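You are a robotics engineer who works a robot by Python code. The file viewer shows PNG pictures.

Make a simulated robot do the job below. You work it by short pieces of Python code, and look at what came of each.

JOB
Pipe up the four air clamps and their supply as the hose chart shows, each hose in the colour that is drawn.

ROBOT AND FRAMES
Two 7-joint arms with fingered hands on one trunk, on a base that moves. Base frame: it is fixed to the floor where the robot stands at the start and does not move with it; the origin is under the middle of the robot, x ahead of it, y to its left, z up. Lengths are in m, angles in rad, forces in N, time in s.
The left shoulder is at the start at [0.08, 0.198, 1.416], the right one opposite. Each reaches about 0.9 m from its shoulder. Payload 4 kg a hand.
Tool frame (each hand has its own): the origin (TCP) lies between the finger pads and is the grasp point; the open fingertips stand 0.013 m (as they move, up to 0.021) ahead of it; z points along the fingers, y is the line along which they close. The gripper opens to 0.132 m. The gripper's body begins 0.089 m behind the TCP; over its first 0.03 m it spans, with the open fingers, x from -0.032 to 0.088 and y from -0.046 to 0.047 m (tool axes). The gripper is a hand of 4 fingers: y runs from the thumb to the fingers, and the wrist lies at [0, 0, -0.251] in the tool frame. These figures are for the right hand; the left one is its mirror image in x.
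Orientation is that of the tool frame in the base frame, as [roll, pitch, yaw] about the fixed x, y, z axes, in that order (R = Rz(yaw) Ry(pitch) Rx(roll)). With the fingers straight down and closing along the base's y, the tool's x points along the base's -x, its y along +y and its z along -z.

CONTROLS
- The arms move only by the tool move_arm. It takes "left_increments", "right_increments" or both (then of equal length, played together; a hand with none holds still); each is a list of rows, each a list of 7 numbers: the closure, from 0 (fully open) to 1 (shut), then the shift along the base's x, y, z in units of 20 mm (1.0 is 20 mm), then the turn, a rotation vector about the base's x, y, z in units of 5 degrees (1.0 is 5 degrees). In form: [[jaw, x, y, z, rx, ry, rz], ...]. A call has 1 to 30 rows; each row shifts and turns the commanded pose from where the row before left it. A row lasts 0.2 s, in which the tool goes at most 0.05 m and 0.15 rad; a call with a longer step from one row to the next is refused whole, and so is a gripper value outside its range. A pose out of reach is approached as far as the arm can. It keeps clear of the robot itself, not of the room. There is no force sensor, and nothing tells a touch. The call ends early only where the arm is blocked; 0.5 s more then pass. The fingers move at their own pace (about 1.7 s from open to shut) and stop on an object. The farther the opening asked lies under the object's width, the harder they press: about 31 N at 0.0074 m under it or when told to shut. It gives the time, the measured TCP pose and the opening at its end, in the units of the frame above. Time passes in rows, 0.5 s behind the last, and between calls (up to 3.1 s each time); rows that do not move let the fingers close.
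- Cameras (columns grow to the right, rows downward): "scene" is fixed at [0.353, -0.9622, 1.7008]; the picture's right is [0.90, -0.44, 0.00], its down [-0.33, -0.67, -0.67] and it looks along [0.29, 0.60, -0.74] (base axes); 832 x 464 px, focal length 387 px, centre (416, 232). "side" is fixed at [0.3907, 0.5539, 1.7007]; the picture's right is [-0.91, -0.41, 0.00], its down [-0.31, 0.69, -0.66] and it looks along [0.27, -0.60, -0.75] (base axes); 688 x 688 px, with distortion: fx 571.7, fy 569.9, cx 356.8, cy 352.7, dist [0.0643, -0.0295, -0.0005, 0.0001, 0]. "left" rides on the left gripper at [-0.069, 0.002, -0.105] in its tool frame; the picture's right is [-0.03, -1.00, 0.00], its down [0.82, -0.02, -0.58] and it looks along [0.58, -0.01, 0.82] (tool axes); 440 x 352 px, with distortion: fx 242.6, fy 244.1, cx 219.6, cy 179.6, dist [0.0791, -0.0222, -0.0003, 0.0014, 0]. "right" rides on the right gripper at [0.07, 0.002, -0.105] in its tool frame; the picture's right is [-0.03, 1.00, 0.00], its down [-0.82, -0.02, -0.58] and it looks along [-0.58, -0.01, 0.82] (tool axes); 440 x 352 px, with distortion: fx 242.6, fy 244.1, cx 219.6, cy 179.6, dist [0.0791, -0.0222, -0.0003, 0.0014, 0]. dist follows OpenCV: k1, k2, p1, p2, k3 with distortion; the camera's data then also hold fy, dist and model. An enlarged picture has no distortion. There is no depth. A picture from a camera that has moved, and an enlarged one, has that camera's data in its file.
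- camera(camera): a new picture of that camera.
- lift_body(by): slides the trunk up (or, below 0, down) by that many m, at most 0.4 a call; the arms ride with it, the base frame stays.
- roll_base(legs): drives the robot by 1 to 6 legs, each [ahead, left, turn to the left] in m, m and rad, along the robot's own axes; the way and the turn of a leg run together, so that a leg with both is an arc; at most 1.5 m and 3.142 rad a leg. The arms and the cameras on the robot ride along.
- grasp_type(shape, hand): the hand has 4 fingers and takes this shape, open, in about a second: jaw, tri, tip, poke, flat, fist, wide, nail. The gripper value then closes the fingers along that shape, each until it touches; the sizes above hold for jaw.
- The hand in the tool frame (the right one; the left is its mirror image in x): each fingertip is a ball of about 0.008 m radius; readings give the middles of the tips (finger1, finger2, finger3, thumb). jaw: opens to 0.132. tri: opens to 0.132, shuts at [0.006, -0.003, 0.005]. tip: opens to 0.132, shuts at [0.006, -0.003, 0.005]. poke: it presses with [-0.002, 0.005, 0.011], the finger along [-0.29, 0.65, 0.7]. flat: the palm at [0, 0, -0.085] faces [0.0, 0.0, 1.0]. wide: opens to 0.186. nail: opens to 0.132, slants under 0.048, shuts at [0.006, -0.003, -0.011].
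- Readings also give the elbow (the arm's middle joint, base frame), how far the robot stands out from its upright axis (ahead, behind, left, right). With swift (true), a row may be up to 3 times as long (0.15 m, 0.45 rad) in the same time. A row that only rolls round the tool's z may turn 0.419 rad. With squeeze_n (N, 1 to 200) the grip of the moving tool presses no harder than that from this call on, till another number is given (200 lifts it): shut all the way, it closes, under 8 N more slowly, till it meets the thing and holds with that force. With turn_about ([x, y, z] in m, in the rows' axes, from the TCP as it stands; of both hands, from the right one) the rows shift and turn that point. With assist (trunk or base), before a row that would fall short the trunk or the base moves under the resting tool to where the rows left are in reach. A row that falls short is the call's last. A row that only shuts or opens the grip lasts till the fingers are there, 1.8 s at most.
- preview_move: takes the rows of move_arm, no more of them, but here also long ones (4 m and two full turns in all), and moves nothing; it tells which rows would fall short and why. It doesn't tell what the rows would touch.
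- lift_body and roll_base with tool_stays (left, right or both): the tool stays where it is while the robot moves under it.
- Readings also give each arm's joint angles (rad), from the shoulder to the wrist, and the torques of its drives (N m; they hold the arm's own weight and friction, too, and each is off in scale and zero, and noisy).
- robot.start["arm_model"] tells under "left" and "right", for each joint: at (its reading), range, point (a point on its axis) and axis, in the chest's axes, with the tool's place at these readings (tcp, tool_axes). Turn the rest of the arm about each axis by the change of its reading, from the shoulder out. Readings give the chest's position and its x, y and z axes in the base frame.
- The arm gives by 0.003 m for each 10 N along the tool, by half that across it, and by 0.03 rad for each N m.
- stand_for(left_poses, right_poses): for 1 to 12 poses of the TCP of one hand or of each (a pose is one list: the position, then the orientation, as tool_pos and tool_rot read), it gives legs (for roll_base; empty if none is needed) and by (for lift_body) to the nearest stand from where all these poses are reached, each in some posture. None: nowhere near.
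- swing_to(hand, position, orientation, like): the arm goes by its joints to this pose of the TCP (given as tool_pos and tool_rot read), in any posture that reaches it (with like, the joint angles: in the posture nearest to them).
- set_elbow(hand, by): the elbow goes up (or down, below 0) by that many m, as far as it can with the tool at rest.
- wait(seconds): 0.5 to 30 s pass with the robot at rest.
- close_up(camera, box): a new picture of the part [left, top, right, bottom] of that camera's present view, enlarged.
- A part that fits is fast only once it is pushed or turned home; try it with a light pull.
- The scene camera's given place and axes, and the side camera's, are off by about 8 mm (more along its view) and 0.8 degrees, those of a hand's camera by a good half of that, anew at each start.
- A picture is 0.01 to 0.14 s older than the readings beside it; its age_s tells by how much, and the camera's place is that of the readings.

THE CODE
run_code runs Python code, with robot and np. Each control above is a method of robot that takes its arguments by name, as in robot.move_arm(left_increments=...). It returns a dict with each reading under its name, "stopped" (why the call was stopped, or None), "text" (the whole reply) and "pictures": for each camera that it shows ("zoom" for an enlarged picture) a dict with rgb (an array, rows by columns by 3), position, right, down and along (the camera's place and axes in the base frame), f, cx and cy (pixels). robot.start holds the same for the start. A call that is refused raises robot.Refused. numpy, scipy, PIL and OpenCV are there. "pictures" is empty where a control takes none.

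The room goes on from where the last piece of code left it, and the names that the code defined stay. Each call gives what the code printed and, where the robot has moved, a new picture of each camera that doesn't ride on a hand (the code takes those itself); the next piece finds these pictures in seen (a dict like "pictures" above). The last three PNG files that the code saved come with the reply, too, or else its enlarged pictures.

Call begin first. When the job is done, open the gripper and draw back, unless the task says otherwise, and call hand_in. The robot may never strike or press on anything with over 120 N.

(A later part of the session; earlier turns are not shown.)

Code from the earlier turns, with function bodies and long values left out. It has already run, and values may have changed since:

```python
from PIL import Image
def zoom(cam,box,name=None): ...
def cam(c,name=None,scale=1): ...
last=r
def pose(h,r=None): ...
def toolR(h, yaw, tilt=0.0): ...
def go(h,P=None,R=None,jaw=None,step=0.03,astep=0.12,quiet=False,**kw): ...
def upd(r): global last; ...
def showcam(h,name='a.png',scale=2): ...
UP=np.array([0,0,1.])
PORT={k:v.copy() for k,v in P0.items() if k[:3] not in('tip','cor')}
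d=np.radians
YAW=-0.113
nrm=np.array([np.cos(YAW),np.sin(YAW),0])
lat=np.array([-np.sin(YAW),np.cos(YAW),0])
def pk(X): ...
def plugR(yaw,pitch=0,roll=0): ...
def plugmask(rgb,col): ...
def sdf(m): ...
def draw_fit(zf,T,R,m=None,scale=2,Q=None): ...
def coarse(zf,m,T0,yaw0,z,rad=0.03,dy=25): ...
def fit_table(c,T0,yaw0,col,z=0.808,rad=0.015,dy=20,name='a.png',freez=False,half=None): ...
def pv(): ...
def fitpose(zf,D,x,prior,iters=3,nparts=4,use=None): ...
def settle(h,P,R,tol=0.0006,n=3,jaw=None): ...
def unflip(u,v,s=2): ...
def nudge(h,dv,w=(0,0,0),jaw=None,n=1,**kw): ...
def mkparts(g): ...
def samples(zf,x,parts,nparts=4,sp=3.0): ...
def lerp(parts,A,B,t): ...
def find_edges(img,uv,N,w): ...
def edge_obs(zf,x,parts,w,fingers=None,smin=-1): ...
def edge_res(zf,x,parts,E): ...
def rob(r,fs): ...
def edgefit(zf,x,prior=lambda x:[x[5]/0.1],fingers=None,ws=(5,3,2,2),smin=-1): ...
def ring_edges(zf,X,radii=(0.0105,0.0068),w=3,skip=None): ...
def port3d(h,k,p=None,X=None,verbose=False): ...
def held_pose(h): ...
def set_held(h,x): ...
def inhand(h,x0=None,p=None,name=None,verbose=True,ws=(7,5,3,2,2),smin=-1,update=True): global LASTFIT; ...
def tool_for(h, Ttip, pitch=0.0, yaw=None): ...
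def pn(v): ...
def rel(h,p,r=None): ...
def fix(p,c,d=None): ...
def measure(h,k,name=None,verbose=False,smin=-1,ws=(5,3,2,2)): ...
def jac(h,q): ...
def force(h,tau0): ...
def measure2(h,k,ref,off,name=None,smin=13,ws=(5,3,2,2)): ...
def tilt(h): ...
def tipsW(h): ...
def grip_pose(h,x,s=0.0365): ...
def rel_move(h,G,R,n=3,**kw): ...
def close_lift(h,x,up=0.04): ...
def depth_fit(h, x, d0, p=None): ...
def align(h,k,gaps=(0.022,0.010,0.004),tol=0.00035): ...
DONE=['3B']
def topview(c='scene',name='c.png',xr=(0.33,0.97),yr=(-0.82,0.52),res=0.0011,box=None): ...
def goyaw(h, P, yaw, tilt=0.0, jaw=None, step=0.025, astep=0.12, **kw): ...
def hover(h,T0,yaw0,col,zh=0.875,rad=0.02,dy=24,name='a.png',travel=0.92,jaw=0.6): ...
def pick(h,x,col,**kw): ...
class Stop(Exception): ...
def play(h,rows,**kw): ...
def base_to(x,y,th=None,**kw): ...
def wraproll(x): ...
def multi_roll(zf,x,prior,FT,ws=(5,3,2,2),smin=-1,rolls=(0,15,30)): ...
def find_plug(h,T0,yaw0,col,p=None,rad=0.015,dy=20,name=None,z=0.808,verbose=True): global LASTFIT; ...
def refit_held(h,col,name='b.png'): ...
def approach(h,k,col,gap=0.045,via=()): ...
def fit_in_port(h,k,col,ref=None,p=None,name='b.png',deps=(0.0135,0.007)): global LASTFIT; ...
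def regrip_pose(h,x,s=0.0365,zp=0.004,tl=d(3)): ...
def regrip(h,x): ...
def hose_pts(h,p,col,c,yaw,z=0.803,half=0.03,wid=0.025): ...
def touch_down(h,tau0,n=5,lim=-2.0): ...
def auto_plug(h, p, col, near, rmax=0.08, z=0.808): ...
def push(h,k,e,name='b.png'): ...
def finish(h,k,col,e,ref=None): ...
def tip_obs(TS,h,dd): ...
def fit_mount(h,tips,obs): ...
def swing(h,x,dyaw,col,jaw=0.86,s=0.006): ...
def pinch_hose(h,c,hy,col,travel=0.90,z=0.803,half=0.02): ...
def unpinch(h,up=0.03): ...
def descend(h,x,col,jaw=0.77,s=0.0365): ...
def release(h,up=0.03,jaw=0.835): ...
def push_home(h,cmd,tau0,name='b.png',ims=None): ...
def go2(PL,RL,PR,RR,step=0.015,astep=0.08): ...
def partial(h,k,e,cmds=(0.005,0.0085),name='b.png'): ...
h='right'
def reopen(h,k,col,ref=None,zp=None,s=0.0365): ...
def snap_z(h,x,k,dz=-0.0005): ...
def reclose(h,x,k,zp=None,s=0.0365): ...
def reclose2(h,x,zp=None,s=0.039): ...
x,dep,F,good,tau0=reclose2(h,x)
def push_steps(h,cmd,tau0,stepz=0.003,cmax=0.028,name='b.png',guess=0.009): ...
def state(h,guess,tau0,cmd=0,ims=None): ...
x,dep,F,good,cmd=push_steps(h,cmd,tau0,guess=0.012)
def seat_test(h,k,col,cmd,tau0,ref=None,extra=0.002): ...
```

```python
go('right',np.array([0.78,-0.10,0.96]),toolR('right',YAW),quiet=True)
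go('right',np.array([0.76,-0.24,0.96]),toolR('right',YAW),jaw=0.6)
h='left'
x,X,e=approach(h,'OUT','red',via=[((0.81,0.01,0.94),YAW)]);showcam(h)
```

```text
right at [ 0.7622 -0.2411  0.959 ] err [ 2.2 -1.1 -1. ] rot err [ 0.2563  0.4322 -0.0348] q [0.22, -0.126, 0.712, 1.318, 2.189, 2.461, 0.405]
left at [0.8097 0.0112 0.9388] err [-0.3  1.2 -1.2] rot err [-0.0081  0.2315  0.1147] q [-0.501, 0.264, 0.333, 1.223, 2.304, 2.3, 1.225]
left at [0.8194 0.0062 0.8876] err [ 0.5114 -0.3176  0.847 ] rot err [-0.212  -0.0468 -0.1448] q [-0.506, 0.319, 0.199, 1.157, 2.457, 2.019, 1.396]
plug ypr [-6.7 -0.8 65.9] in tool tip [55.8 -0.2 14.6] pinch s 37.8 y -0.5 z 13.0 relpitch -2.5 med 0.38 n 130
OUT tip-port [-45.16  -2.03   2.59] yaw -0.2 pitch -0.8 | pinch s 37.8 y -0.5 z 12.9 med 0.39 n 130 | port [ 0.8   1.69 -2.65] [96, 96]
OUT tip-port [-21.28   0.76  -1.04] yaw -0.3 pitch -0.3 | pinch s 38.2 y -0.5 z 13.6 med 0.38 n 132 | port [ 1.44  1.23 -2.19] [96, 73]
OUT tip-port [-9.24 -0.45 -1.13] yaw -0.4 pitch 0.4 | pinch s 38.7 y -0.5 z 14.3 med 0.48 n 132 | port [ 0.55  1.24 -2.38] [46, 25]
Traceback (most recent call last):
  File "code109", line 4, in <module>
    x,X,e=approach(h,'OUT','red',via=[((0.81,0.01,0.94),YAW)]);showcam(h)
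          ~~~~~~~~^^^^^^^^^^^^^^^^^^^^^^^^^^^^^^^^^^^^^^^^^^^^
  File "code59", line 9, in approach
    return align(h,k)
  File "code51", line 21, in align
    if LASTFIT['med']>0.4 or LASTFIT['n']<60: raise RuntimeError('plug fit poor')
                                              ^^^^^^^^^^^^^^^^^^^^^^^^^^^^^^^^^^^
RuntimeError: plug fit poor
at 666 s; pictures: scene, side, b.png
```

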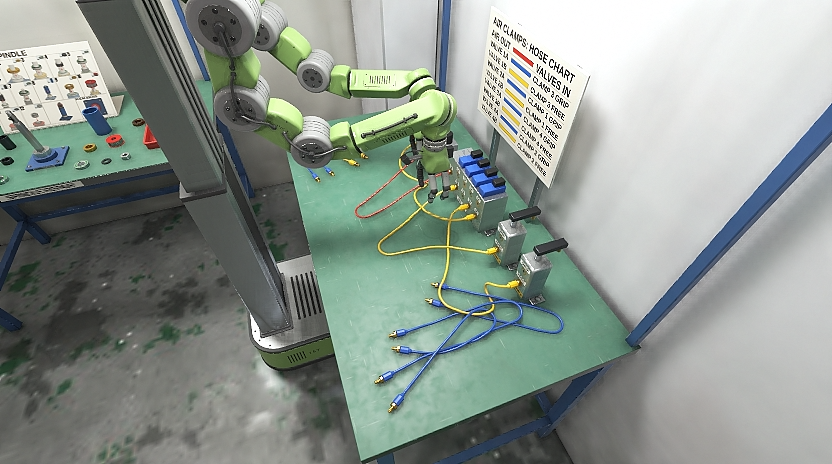

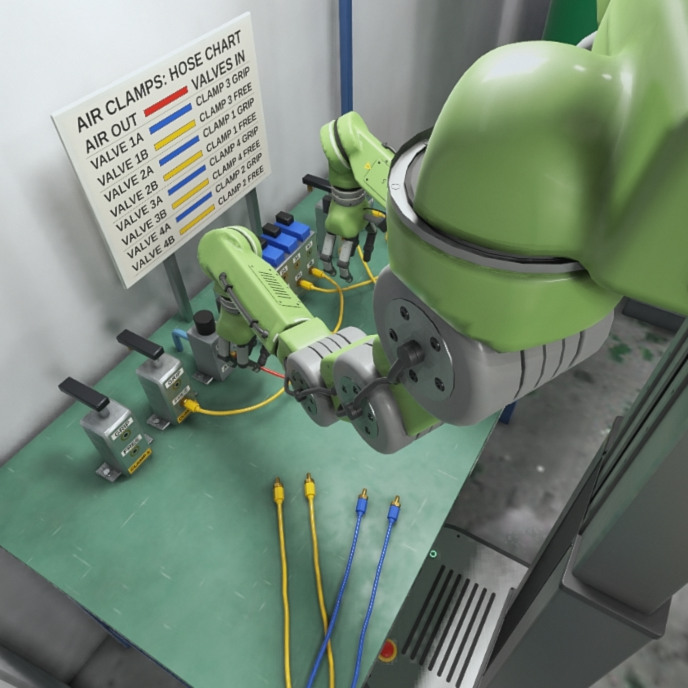

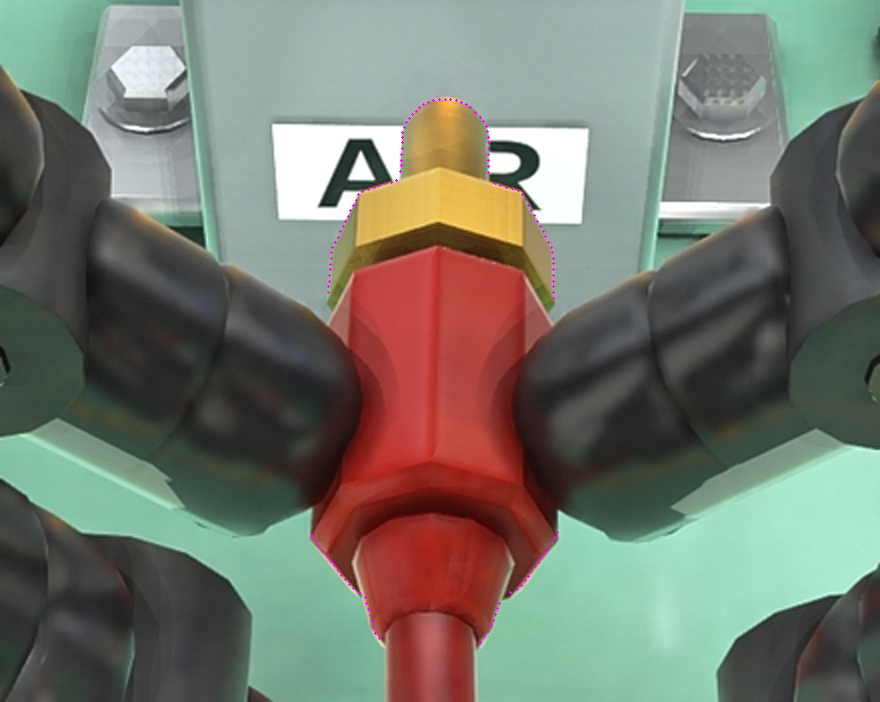

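```python
Image.fromarray(LASTFIT['im']).save('b.png');showcam(h)
```

```text
at 666 s; pictures: b.png, a.png
```

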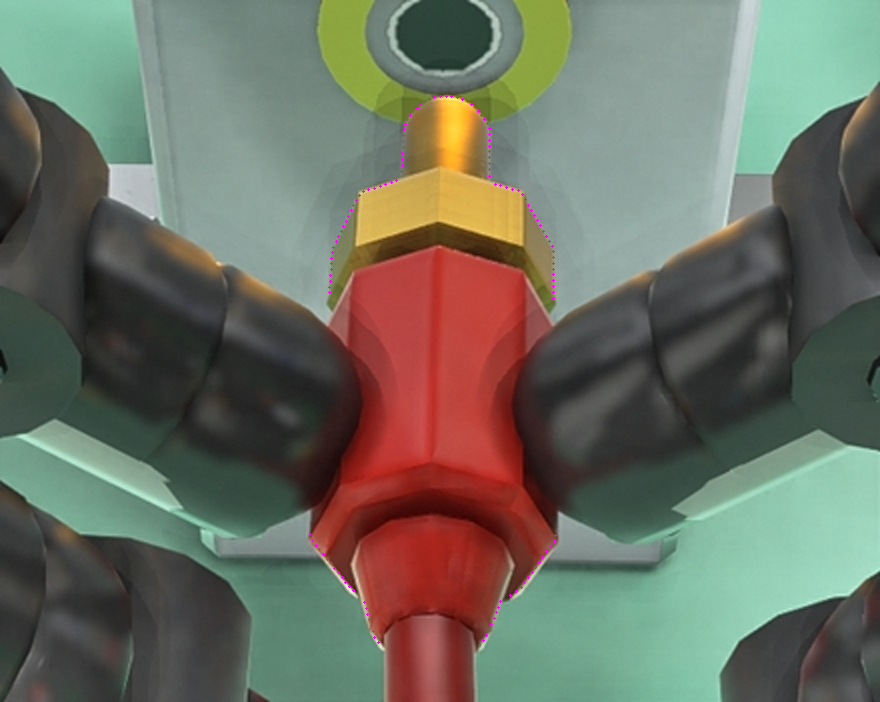

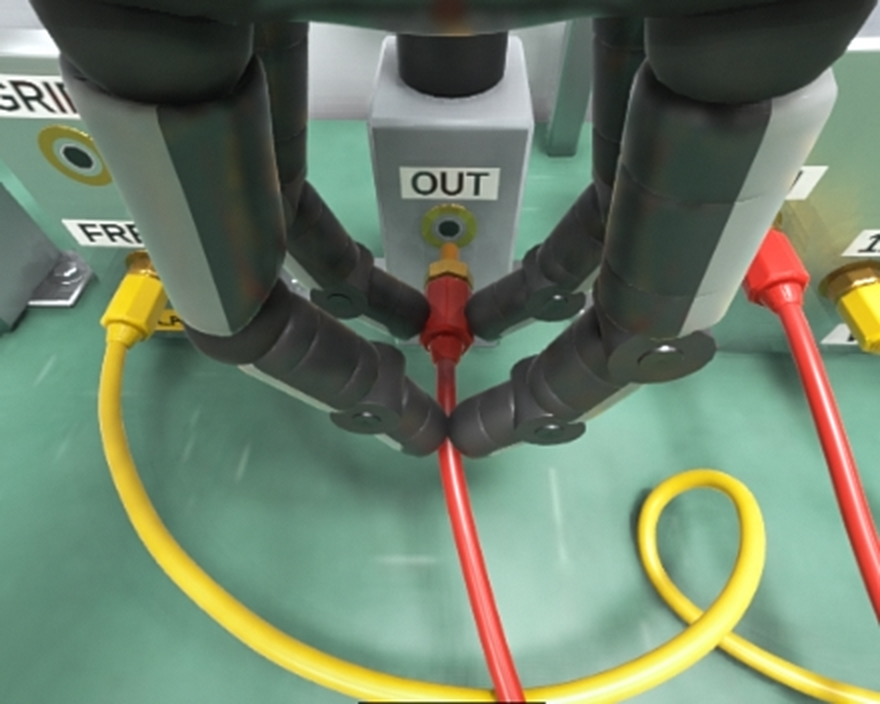

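```python
def ray_to_pinz(h,x,zt):
    Pt,Rt=pose(h);sg=-1 if h=='right' else 1;C=Pt+Rt@np.array([0.07 if h=='right' else -0.069,0.002,-0.105])
    a=plugR(*x[3:])[:,0];tl=Rt.T@(x[:3]-Pt);al=Rt.T@a;s=(sg*tl[0]-0.018)/(sg*al[0]);pin=x[:3]-s*a
    zc=(Rt.T@(pin-Pt))[2];kf=(zt+0.105)/(zc+0.105)
    x=x.copy();x[:3]=C+(x[:3]-C)*kf;return x
def measure2(h,k,zt):
    p=cam(h);x=inhand(h,p=p,verbose=False,ws=(5,3,2,2),update=False);z0=LASTFIT['pin'][2];med=LASTFIT['med']
    x=ray_to_pinz(h,x,zt);set_held(h,x)
    X,info=port3d(h,k,p);e=x[:3]-X
    print(k,'tip-port',pn(e),'yaw %.1f pitch %.1f raw z %.1f med %.2f'%(np.degrees(x[3]-YAW),np.degrees(x[4]),z0*1000,med),'| port',pn(X-PORT[k]),info['n'])
    return x,X,e
x,X,e=measure2(h,'OUT',0.0127)
for i in range(3):
    nudge(h,-0.0045*nrm-e,n=2);upd(robot.wait(seconds=0.5));x,X,e=measure2(h,'OUT',0.0127)
    if abs(e@lat)<0.00035 and abs(e[2])<0.00035: break
Image.fromarray(LASTFIT['im']).save('b.png')
```

```text
OUT tip-port [-10.84  -0.46   0.28] yaw -0.4 pitch 0.3 raw z 14.1 med 0.41 | port [ 0.47  1.24 -2.31] [47, 23]
OUT tip-port [-4.74  0.34  0.77] yaw -0.4 pitch 0.0 raw z 13.5 med 0.40 | port [ 0.31  0.82 -2.14] [20, 10]
OUT tip-port [-4.32 -0.3  -0.51] yaw -0.5 pitch 0.1 raw z 13.6 med 0.41 | port [-0.25  0.8  -1.9 ] [20, 14]
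OUT tip-port [-4.65 -0.21 -0.25] yaw -0.5 pitch 0.1 raw z 13.5 med 0.40 | port [ 0.08  0.72 -2.14] [21, 14]
at 670 s; pictures: scene, side, b.png
```

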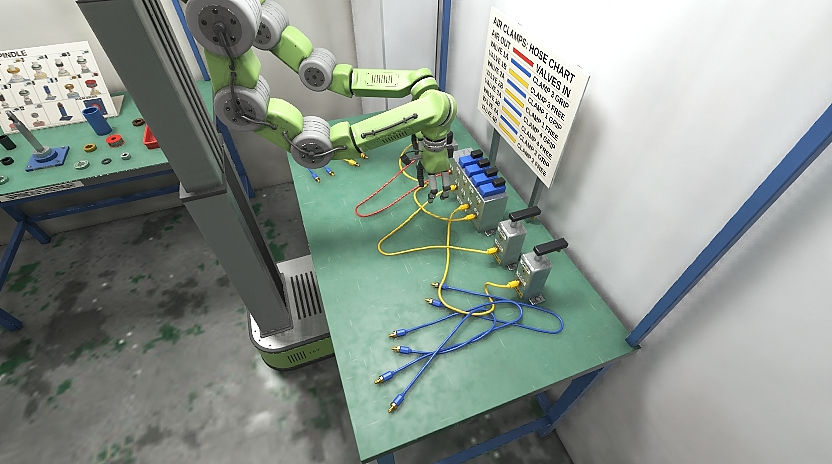

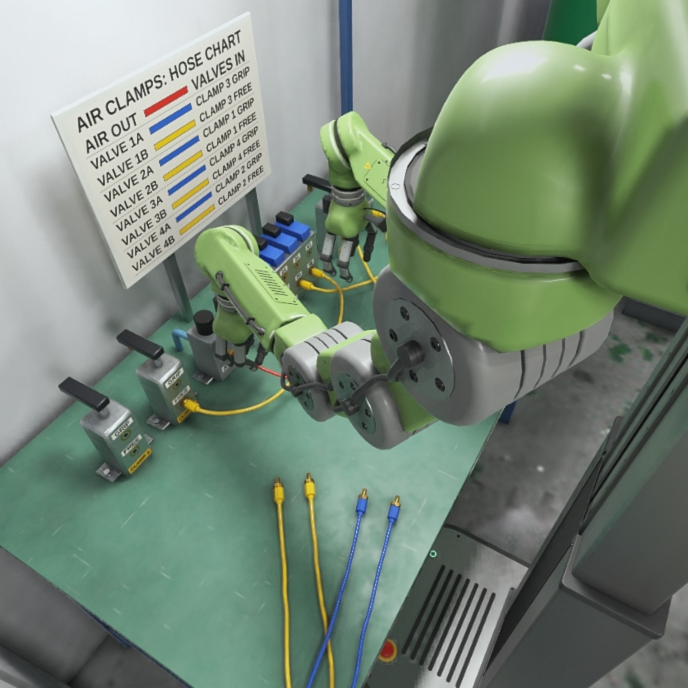

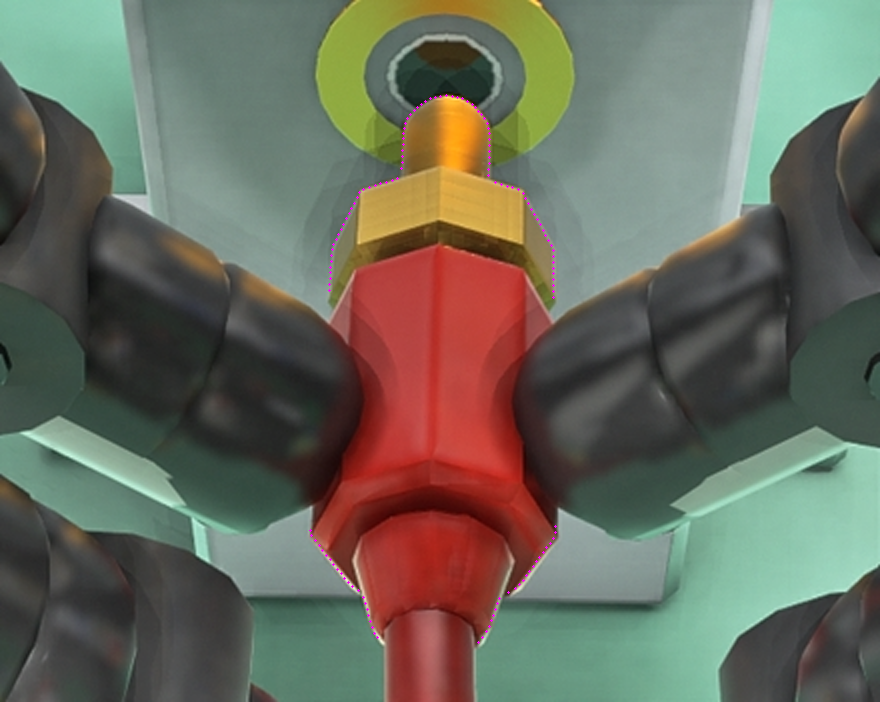

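```python
tau0=np.array(last[h+'_joint torques']);ims=[]
nudge(h,(0.003-e@nrm)*nrm-(e@lat)*lat-e[2]*UP,n=4);upd(robot.wait(seconds=0.5));cmd=0.003
x,dep,F,good=state(h,0.003,tau0,cmd,ims)
Image.fromarray(LASTFIT['im']).save('b.png')
```

```text
cmd 3.0 depth 2.02 (sc 0.30) F [1.2 0.1 0.1] yaw -0.4 pitch -0.7 pinch s 38.1 z 13.6 med 0.23 n 94
at 671 s; pictures: scene, side, b.png
```

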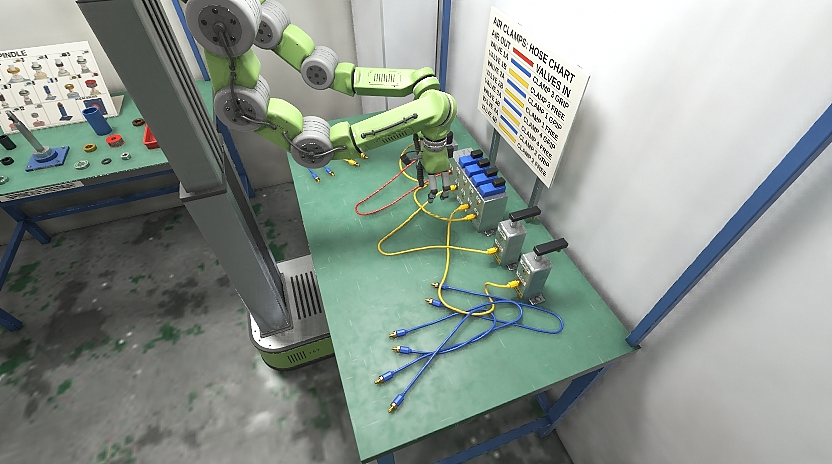

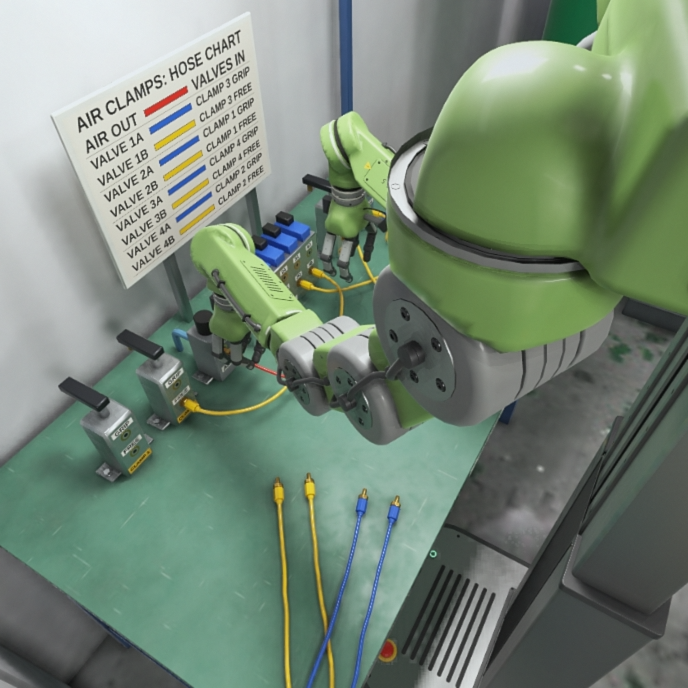

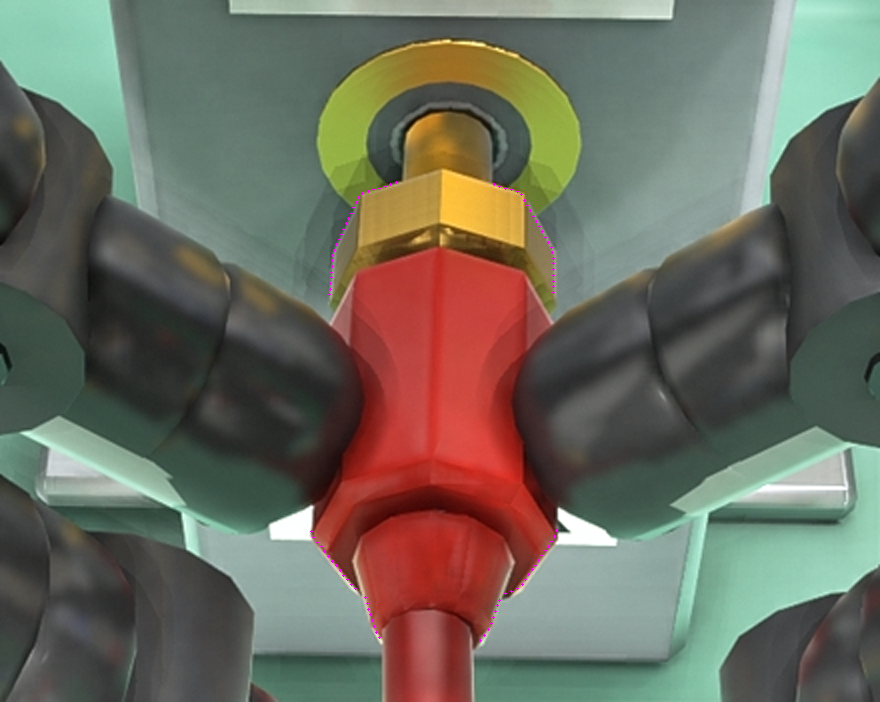

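```python
for c in (0.0065,0.009,0.011):
    nudge(h,(c-cmd)*nrm,n=2);cmd=c;upd(robot.wait(seconds=0.5));x,dep,F,good=state(h,0.006,tau0,cmd,ims)
    if not good or F@nrm>8 or dep>0.0068: break
Image.fromarray(LASTFIT['im']).save('b.png')
```

```text
cmd 6.5 depth 3.71 (sc 0.30) F [ 6.1 -0.2 -0.9] yaw -0.3 pitch -2.3 pinch s 36.6 z 12.0 med 0.37 n 91 
  cmd 9.0 depth 6.39 (sc 0.30) F [ 5.7  0.1 -0.4] yaw -0.7 pitch -3.7 pinch s 36.0 z 11.3 med 0.34 n 91 
  cmd 11.0 depth 6.86 (sc 0.30) F [ 8.9 -0.1 -1.4] yaw -0.8 pitch -2.9 pinch s 35.8 z 11.2 med 0.30 n 91
at 675 s; pictures: scene, side, b.png
```

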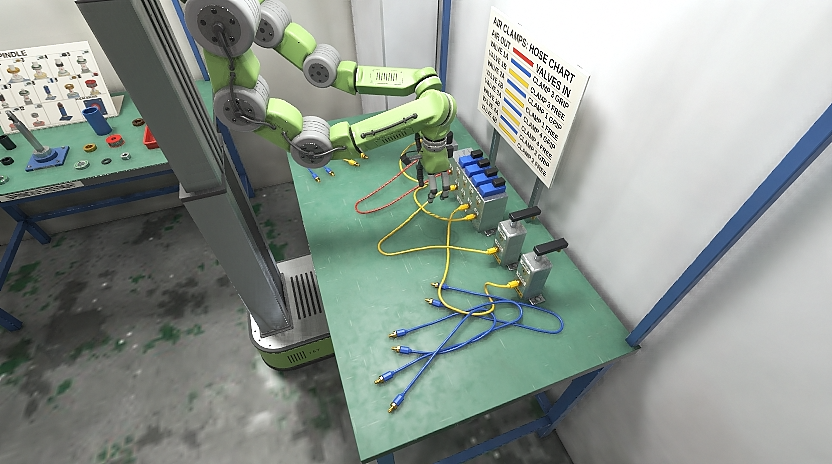

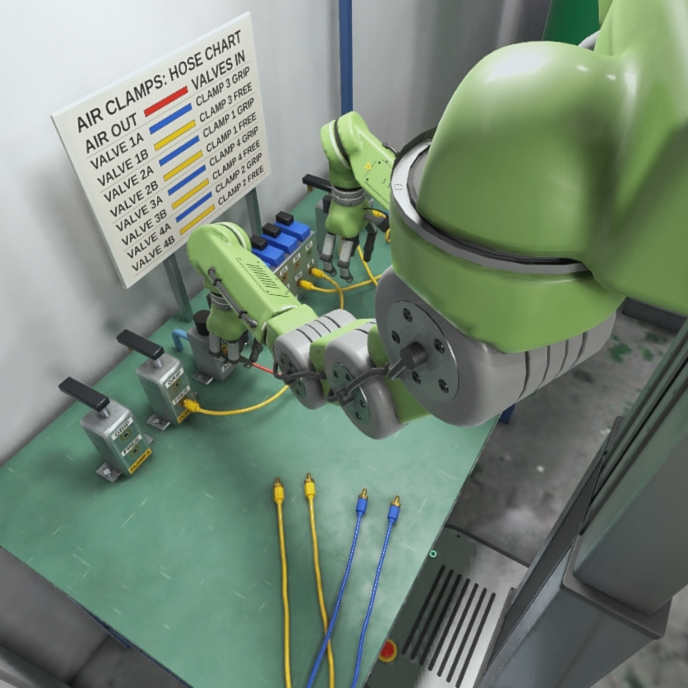

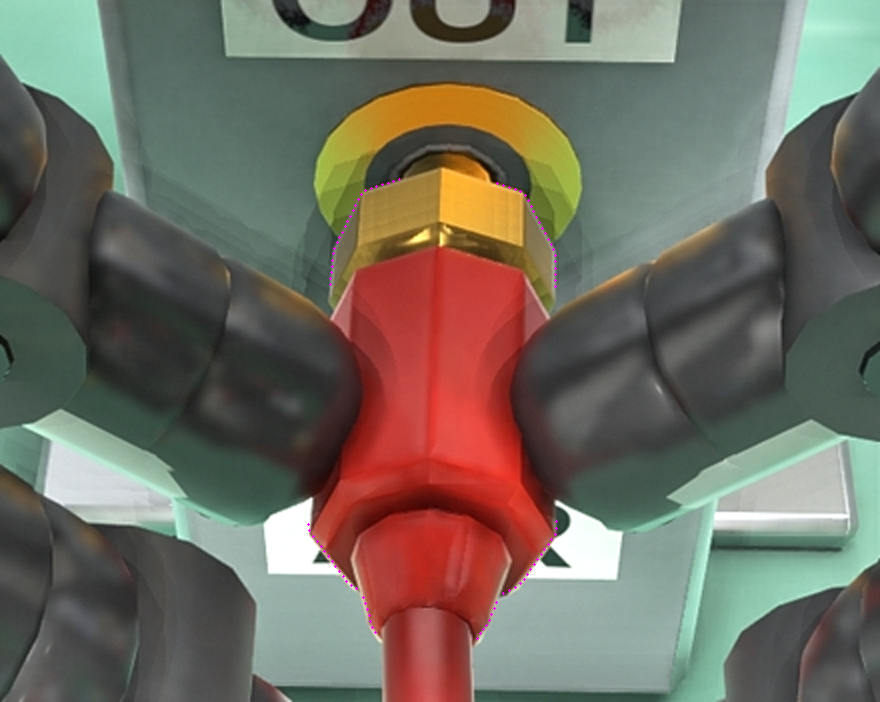

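```python
nudge(h,-0.0025*nrm,n=2)
x,dep,G,R=reopen(h,'OUT','red')
print(last['left_fingertips'],pose(h)[0]-PORT['OUT'])
```

```text
OUT in port [10.07  1.62 -4.17] yaw 0.3 pitch 1.0 roll 15.9 depth 6.78 sc 0.30 med 0.33 n 123
move [ 1.02 -0.04 -9.27] [ 0.1283 -1.2452  0.135 ]
[[-0.0186, 0.0194, 0.0052], [0.0183, 0.0193, 0.0049], [0.0179, -0.019, 0.0057], [-0.0192, -0.0189, 0.006]] [-0.0453  0.0065  0.0107]
at 679 s; pictures: scene, side, c.png
```

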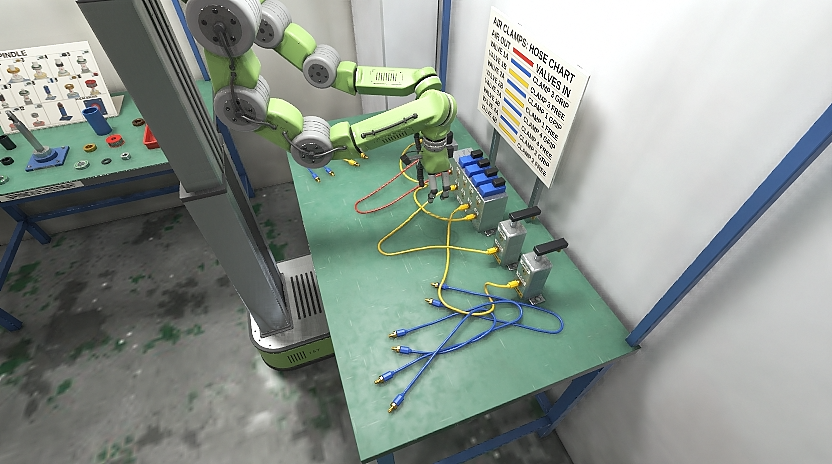

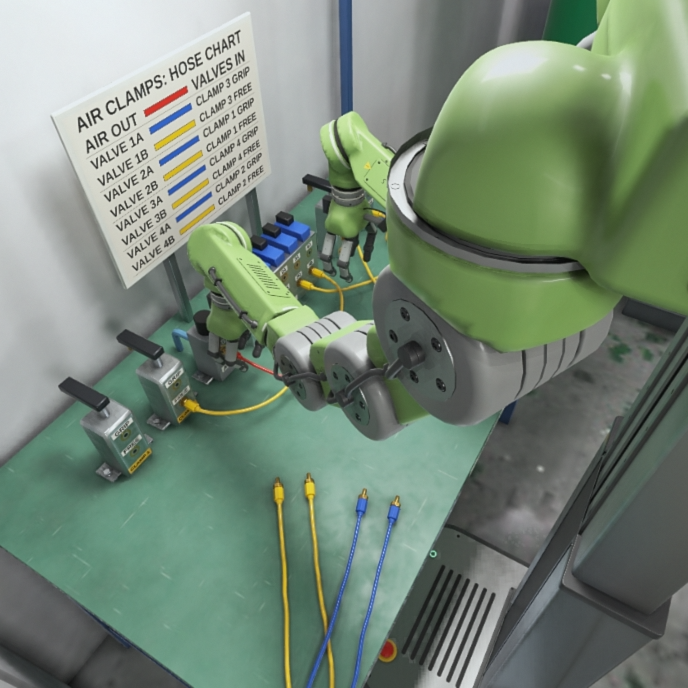

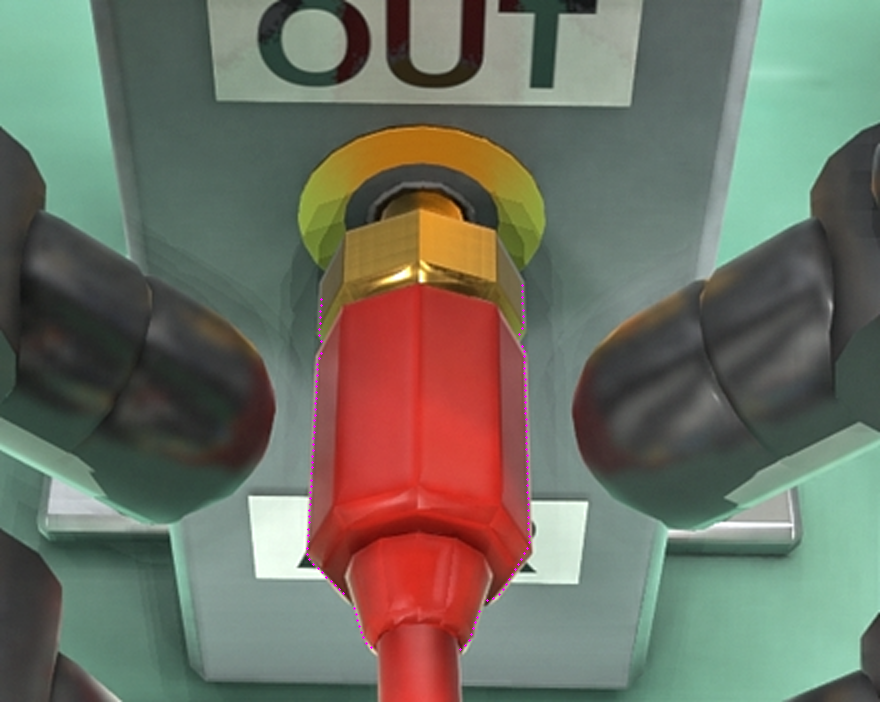

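```python
x,dep,F,good,tau0=reclose2(h,x,zp=0.0075);showcam(h)
```

```text
move [-1.5   0.09 -9.01]
[[-0.0177, 0.0089, 0.0034], [0.0182, 0.0109, 0.004], [0.0182, -0.012, 0.0038], [-0.0195, -0.0089, 0.003]]
  cmd 0.0 depth 6.86 (sc 0.30) F [ 0.3 -0.2  1.5] yaw -0.9 pitch -3.6 pinch s 36.5 z 1.4 med 0.17 n 91
at 683 s; pictures: scene, side, b.png, a.png
```

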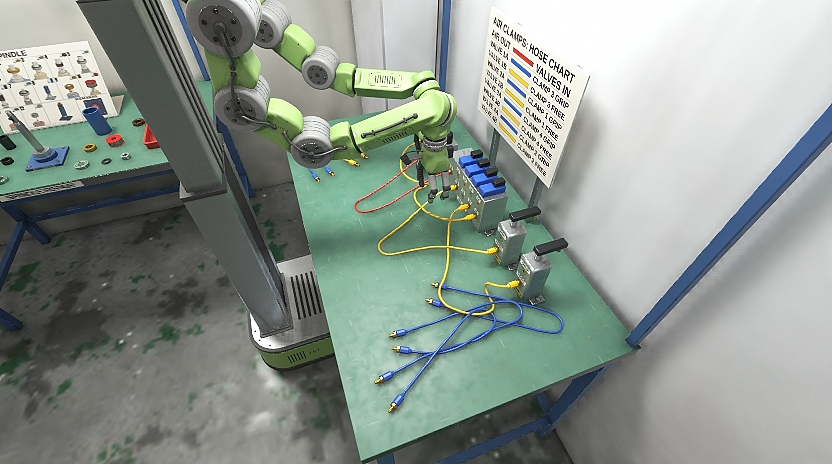

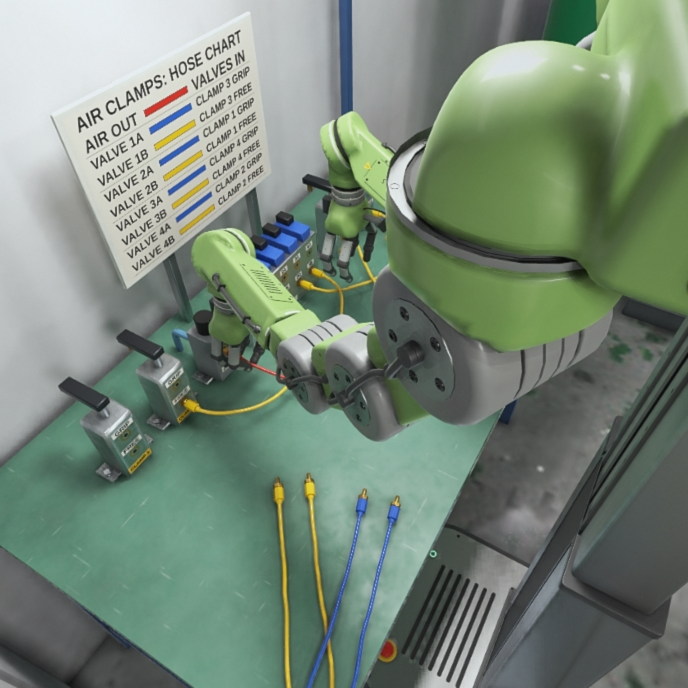

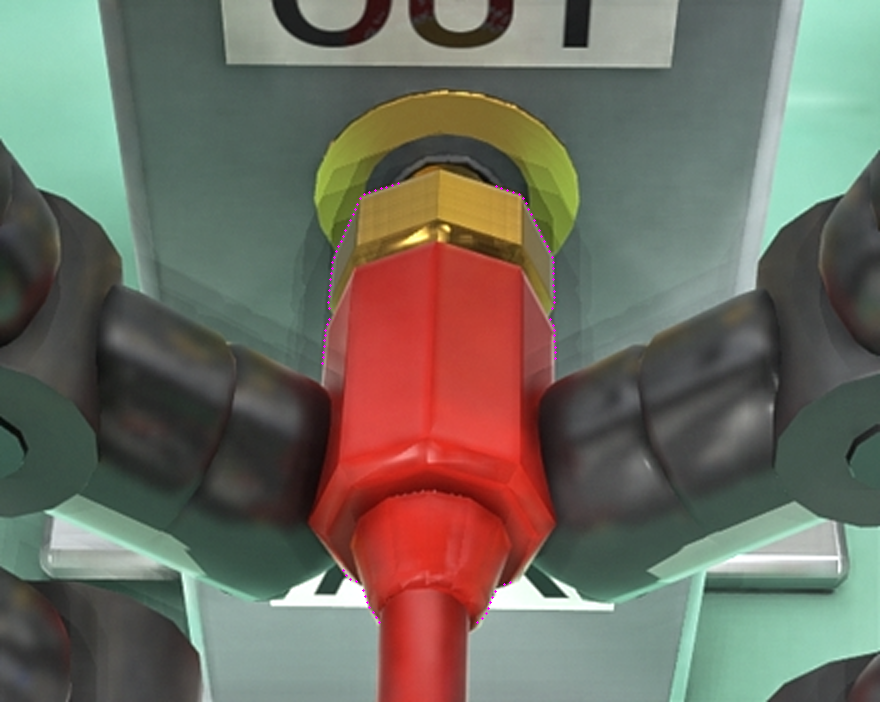

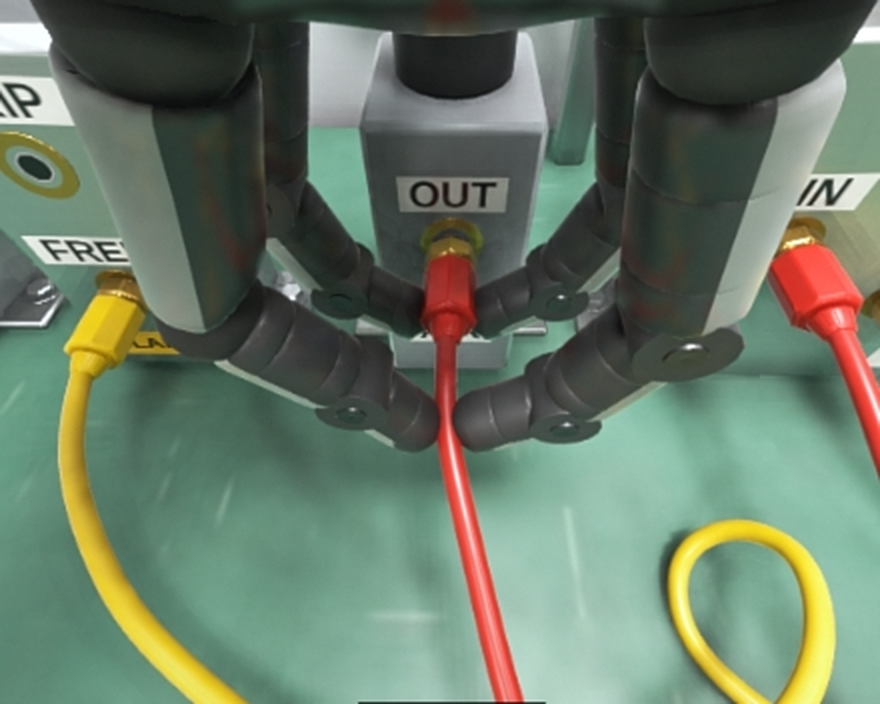

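```python
x,dep,F,good,cmd=push_steps(h,0.007,tau0,guess=0.010)
if good and dep>0.0124: seat_test(h,'OUT','red',cmd,tau0,ref=None)
print(DONE)
```

```text
cmd 10.0 depth 6.91 (sc 0.30) F [ 6.8 -1.4 -1.1] yaw -0.5 pitch -3.4 pinch s 36.3 z 1.3 med 0.21 n 90 
  cmd 13.0 depth 7.08 (sc 0.30) F [11.2 -1.  -1.3] yaw -0.5 pitch -2.5 pinch s 36.2 z 1.4 med 0.20 n 92 
  cmd 16.0 depth 8.06 (sc 0.30) F [17.2 -1.4 -2.8] yaw -0.3 pitch -1.2 pinch s 35.9 z 1.3 med 0.18 n 96 
  cmd 19.0 depth 8.82 (sc 0.30) F [20.6 -1.4 -3.4] yaw -0.0 pitch -0.6 pinch s 35.7 z 1.2 med 0.18 n 97 
  cmd 22.0 depth 13.21 (sc 0.30) F [20.9 -1.9 -4.9] yaw -0.0 pitch -1.1 pinch s 35.6 z 1.1 med 0.19 n 95 
  cmd 24.0 depth 13.18 (sc 0.30) F [24.1 -0.8 -5.9] yaw 0.1 pitch -1.0 pinch s 35.5 z 1.1 med 0.19 n 96 
  cmd 12.6 depth 13.63 (sc 0.30) F [-5.3  0.4  5.5] yaw -0.4 pitch -2.6 pinch s 36.5 z 1.7 med 0.16 n 93 
OUT in port [13.8   0.86  0.08] yaw 0.1 pitch 1.9 roll 20.2 depth 14.89 sc 0.30 med 0.22 n 122
['3B', 'C4F', '1B', 'C3F', '4B', 'C2F', 'IN', 'OUT']
at 699 s; pictures: scene, side, b.png, c.png, a.png
```

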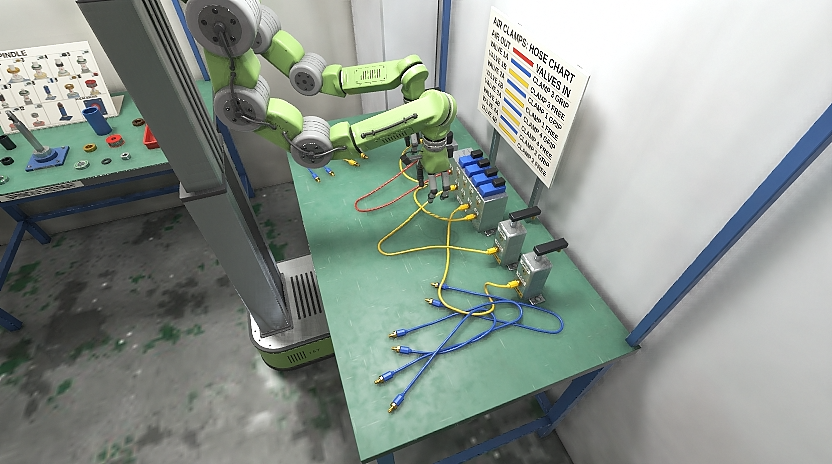

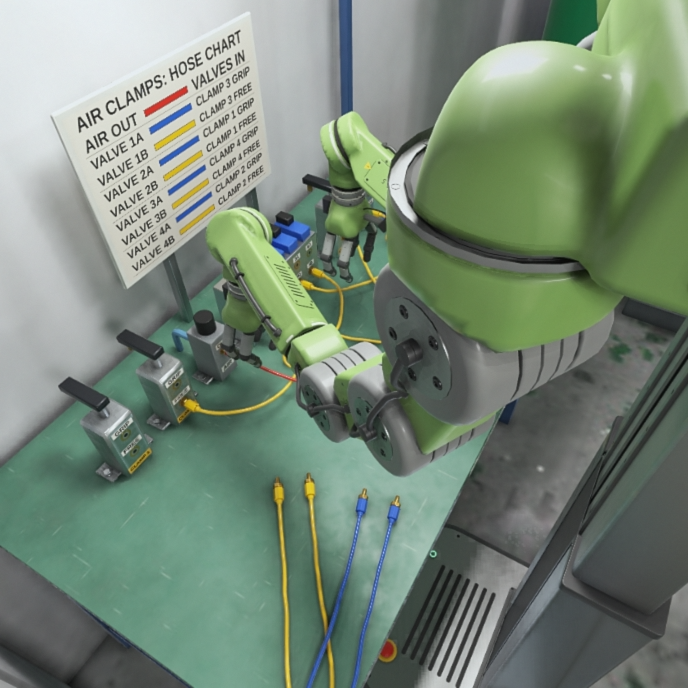

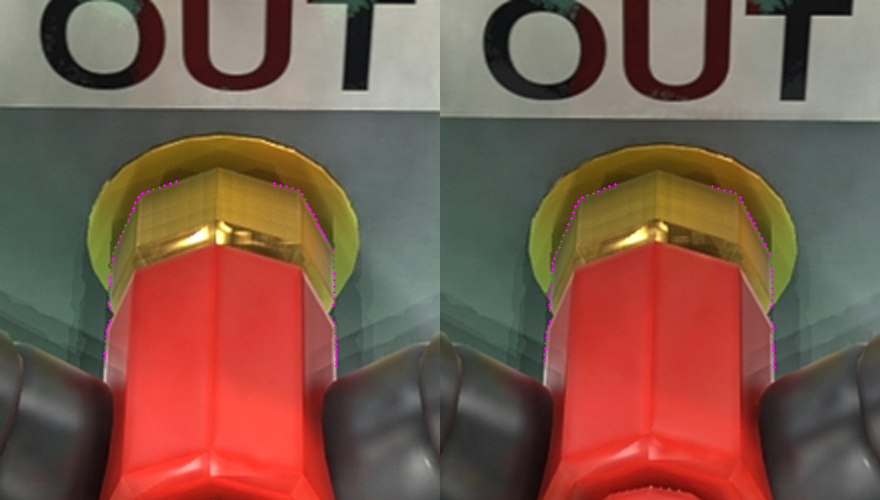

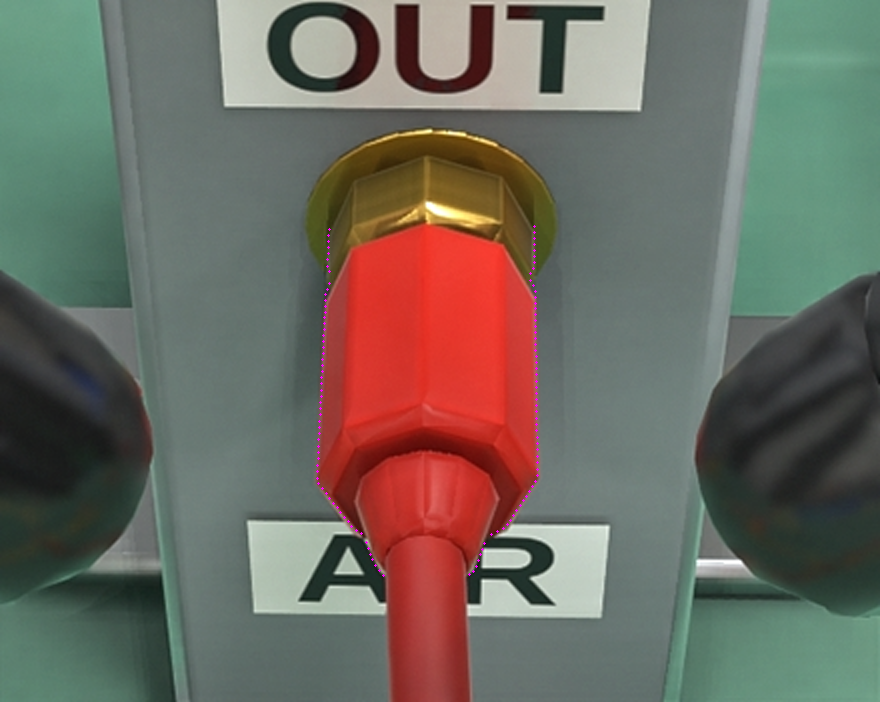

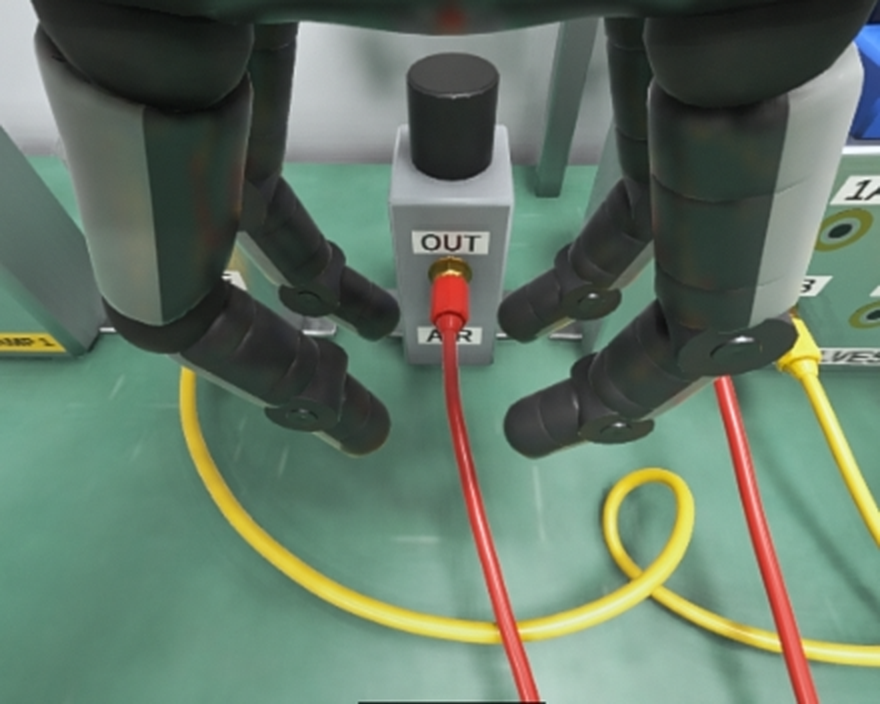

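```python
go('left',np.array([0.79,0.03,0.96]),toolR('left',YAW),jaw=0.6,quiet=True)
go('left',np.array([0.80,0.30,0.96]),toolR('left',YAW),jaw=0.6)
topview('scene','a.png',(0.4,0.8),(0.05,0.55),0.0005,(270,110,390,200))
zoom('side',(200,420,470,688),'b.png')
```

```text
left at [0.7999 0.2996 0.9587] err [-0.1 -0.4 -1.3] rot err [ 0.2485 -0.1435  0.0003] q [0.152, -0.178, 0.66, 1.457, 2.143, 2.512, 0.415]
at 703 s; pictures: scene, side, a.png, b.png
```

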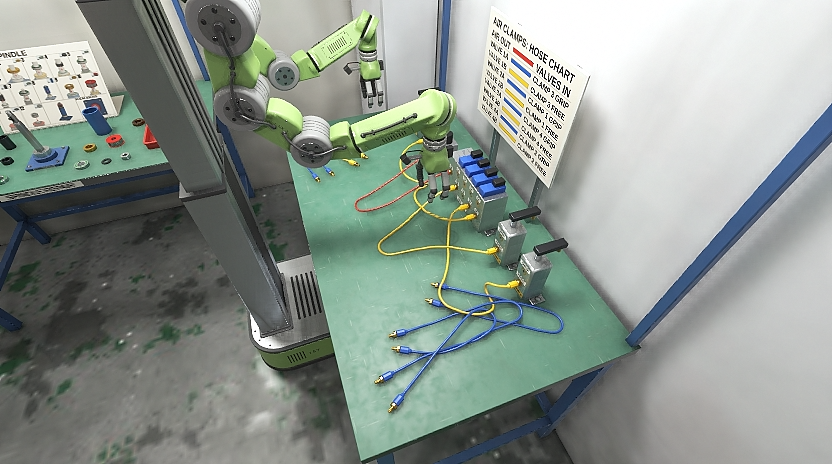

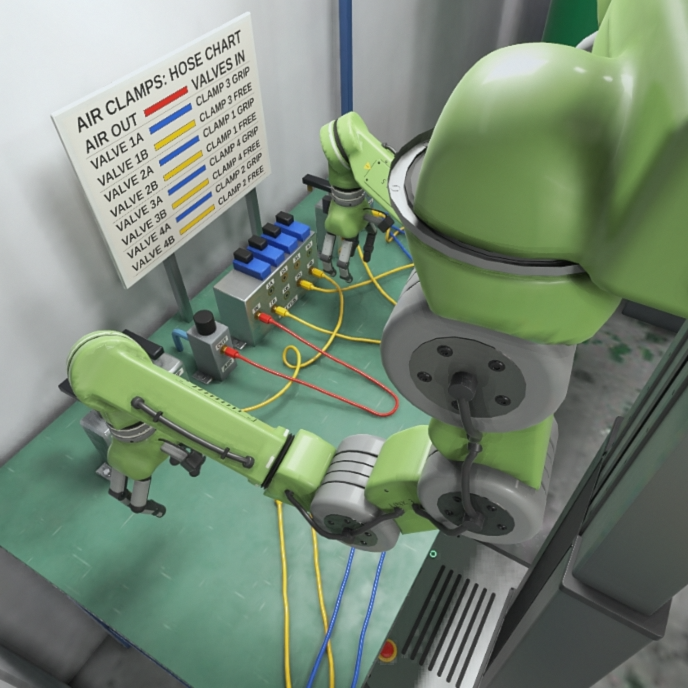

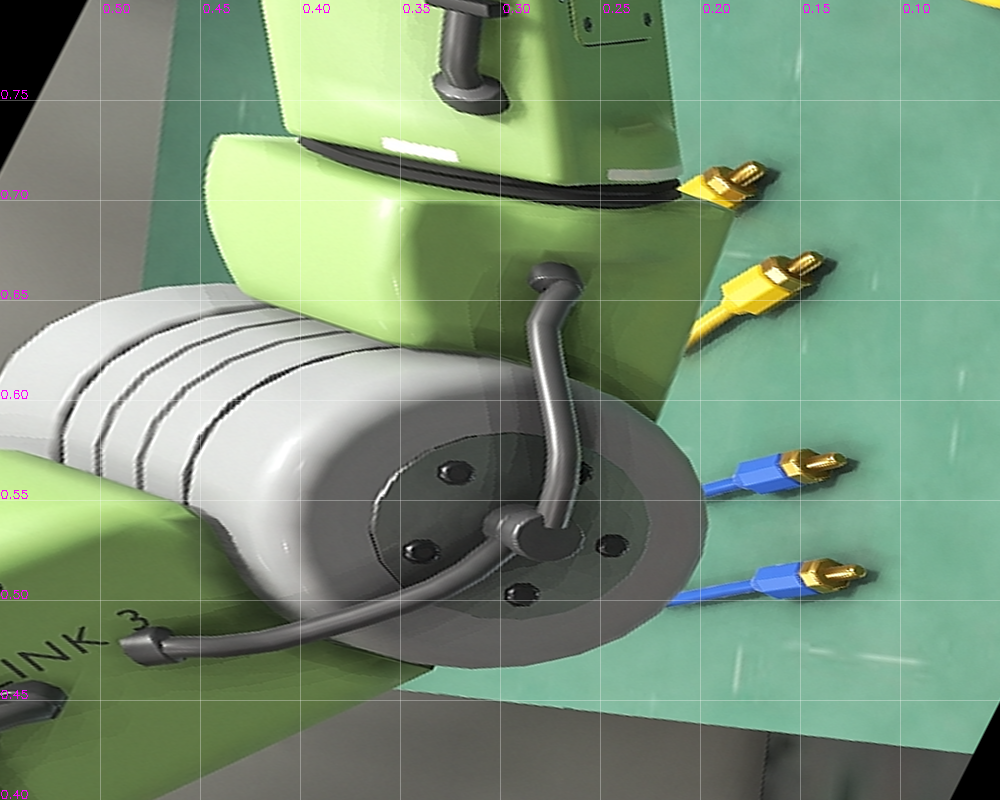

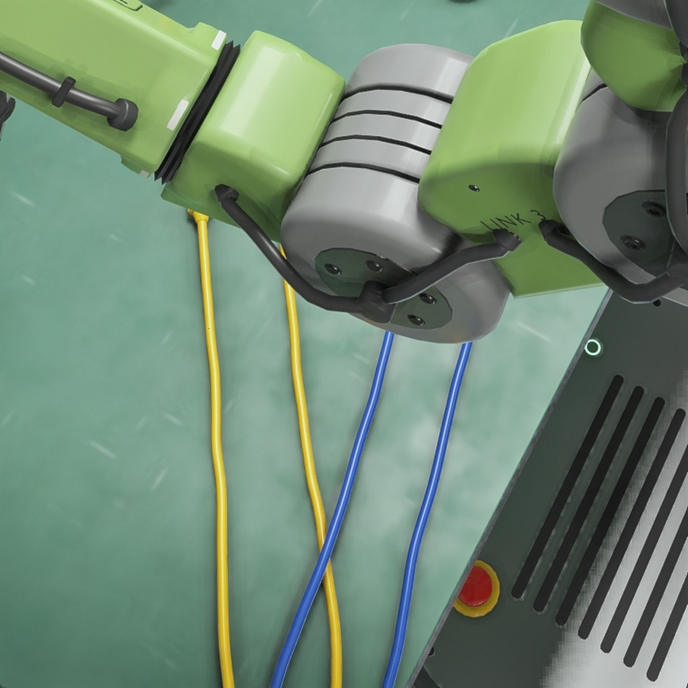

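```python
go('left',np.array([0.80,0.38,0.96]),toolR('left',d(-30)),jaw=0.6,quiet=True)
goyaw('right',np.array([0.76,0.10,0.96]),d(-40))
zoom('scene',(270,110,380,190),'b.png')
topview('scene','a.png',(0.4,0.8),(0.05,0.55),0.0005,(270,110,390,200))
```

```text
right at [0.7604 0.1012 0.9603] err [0.4 1.2 0.3] rot err [-0.342  -0.0866 -0.1988] q [-0.62, 0.129, 0.398, 1.407, 2.145, 2.508, 1.796]
at 707 s; pictures: scene, side, b.png, a.png
```

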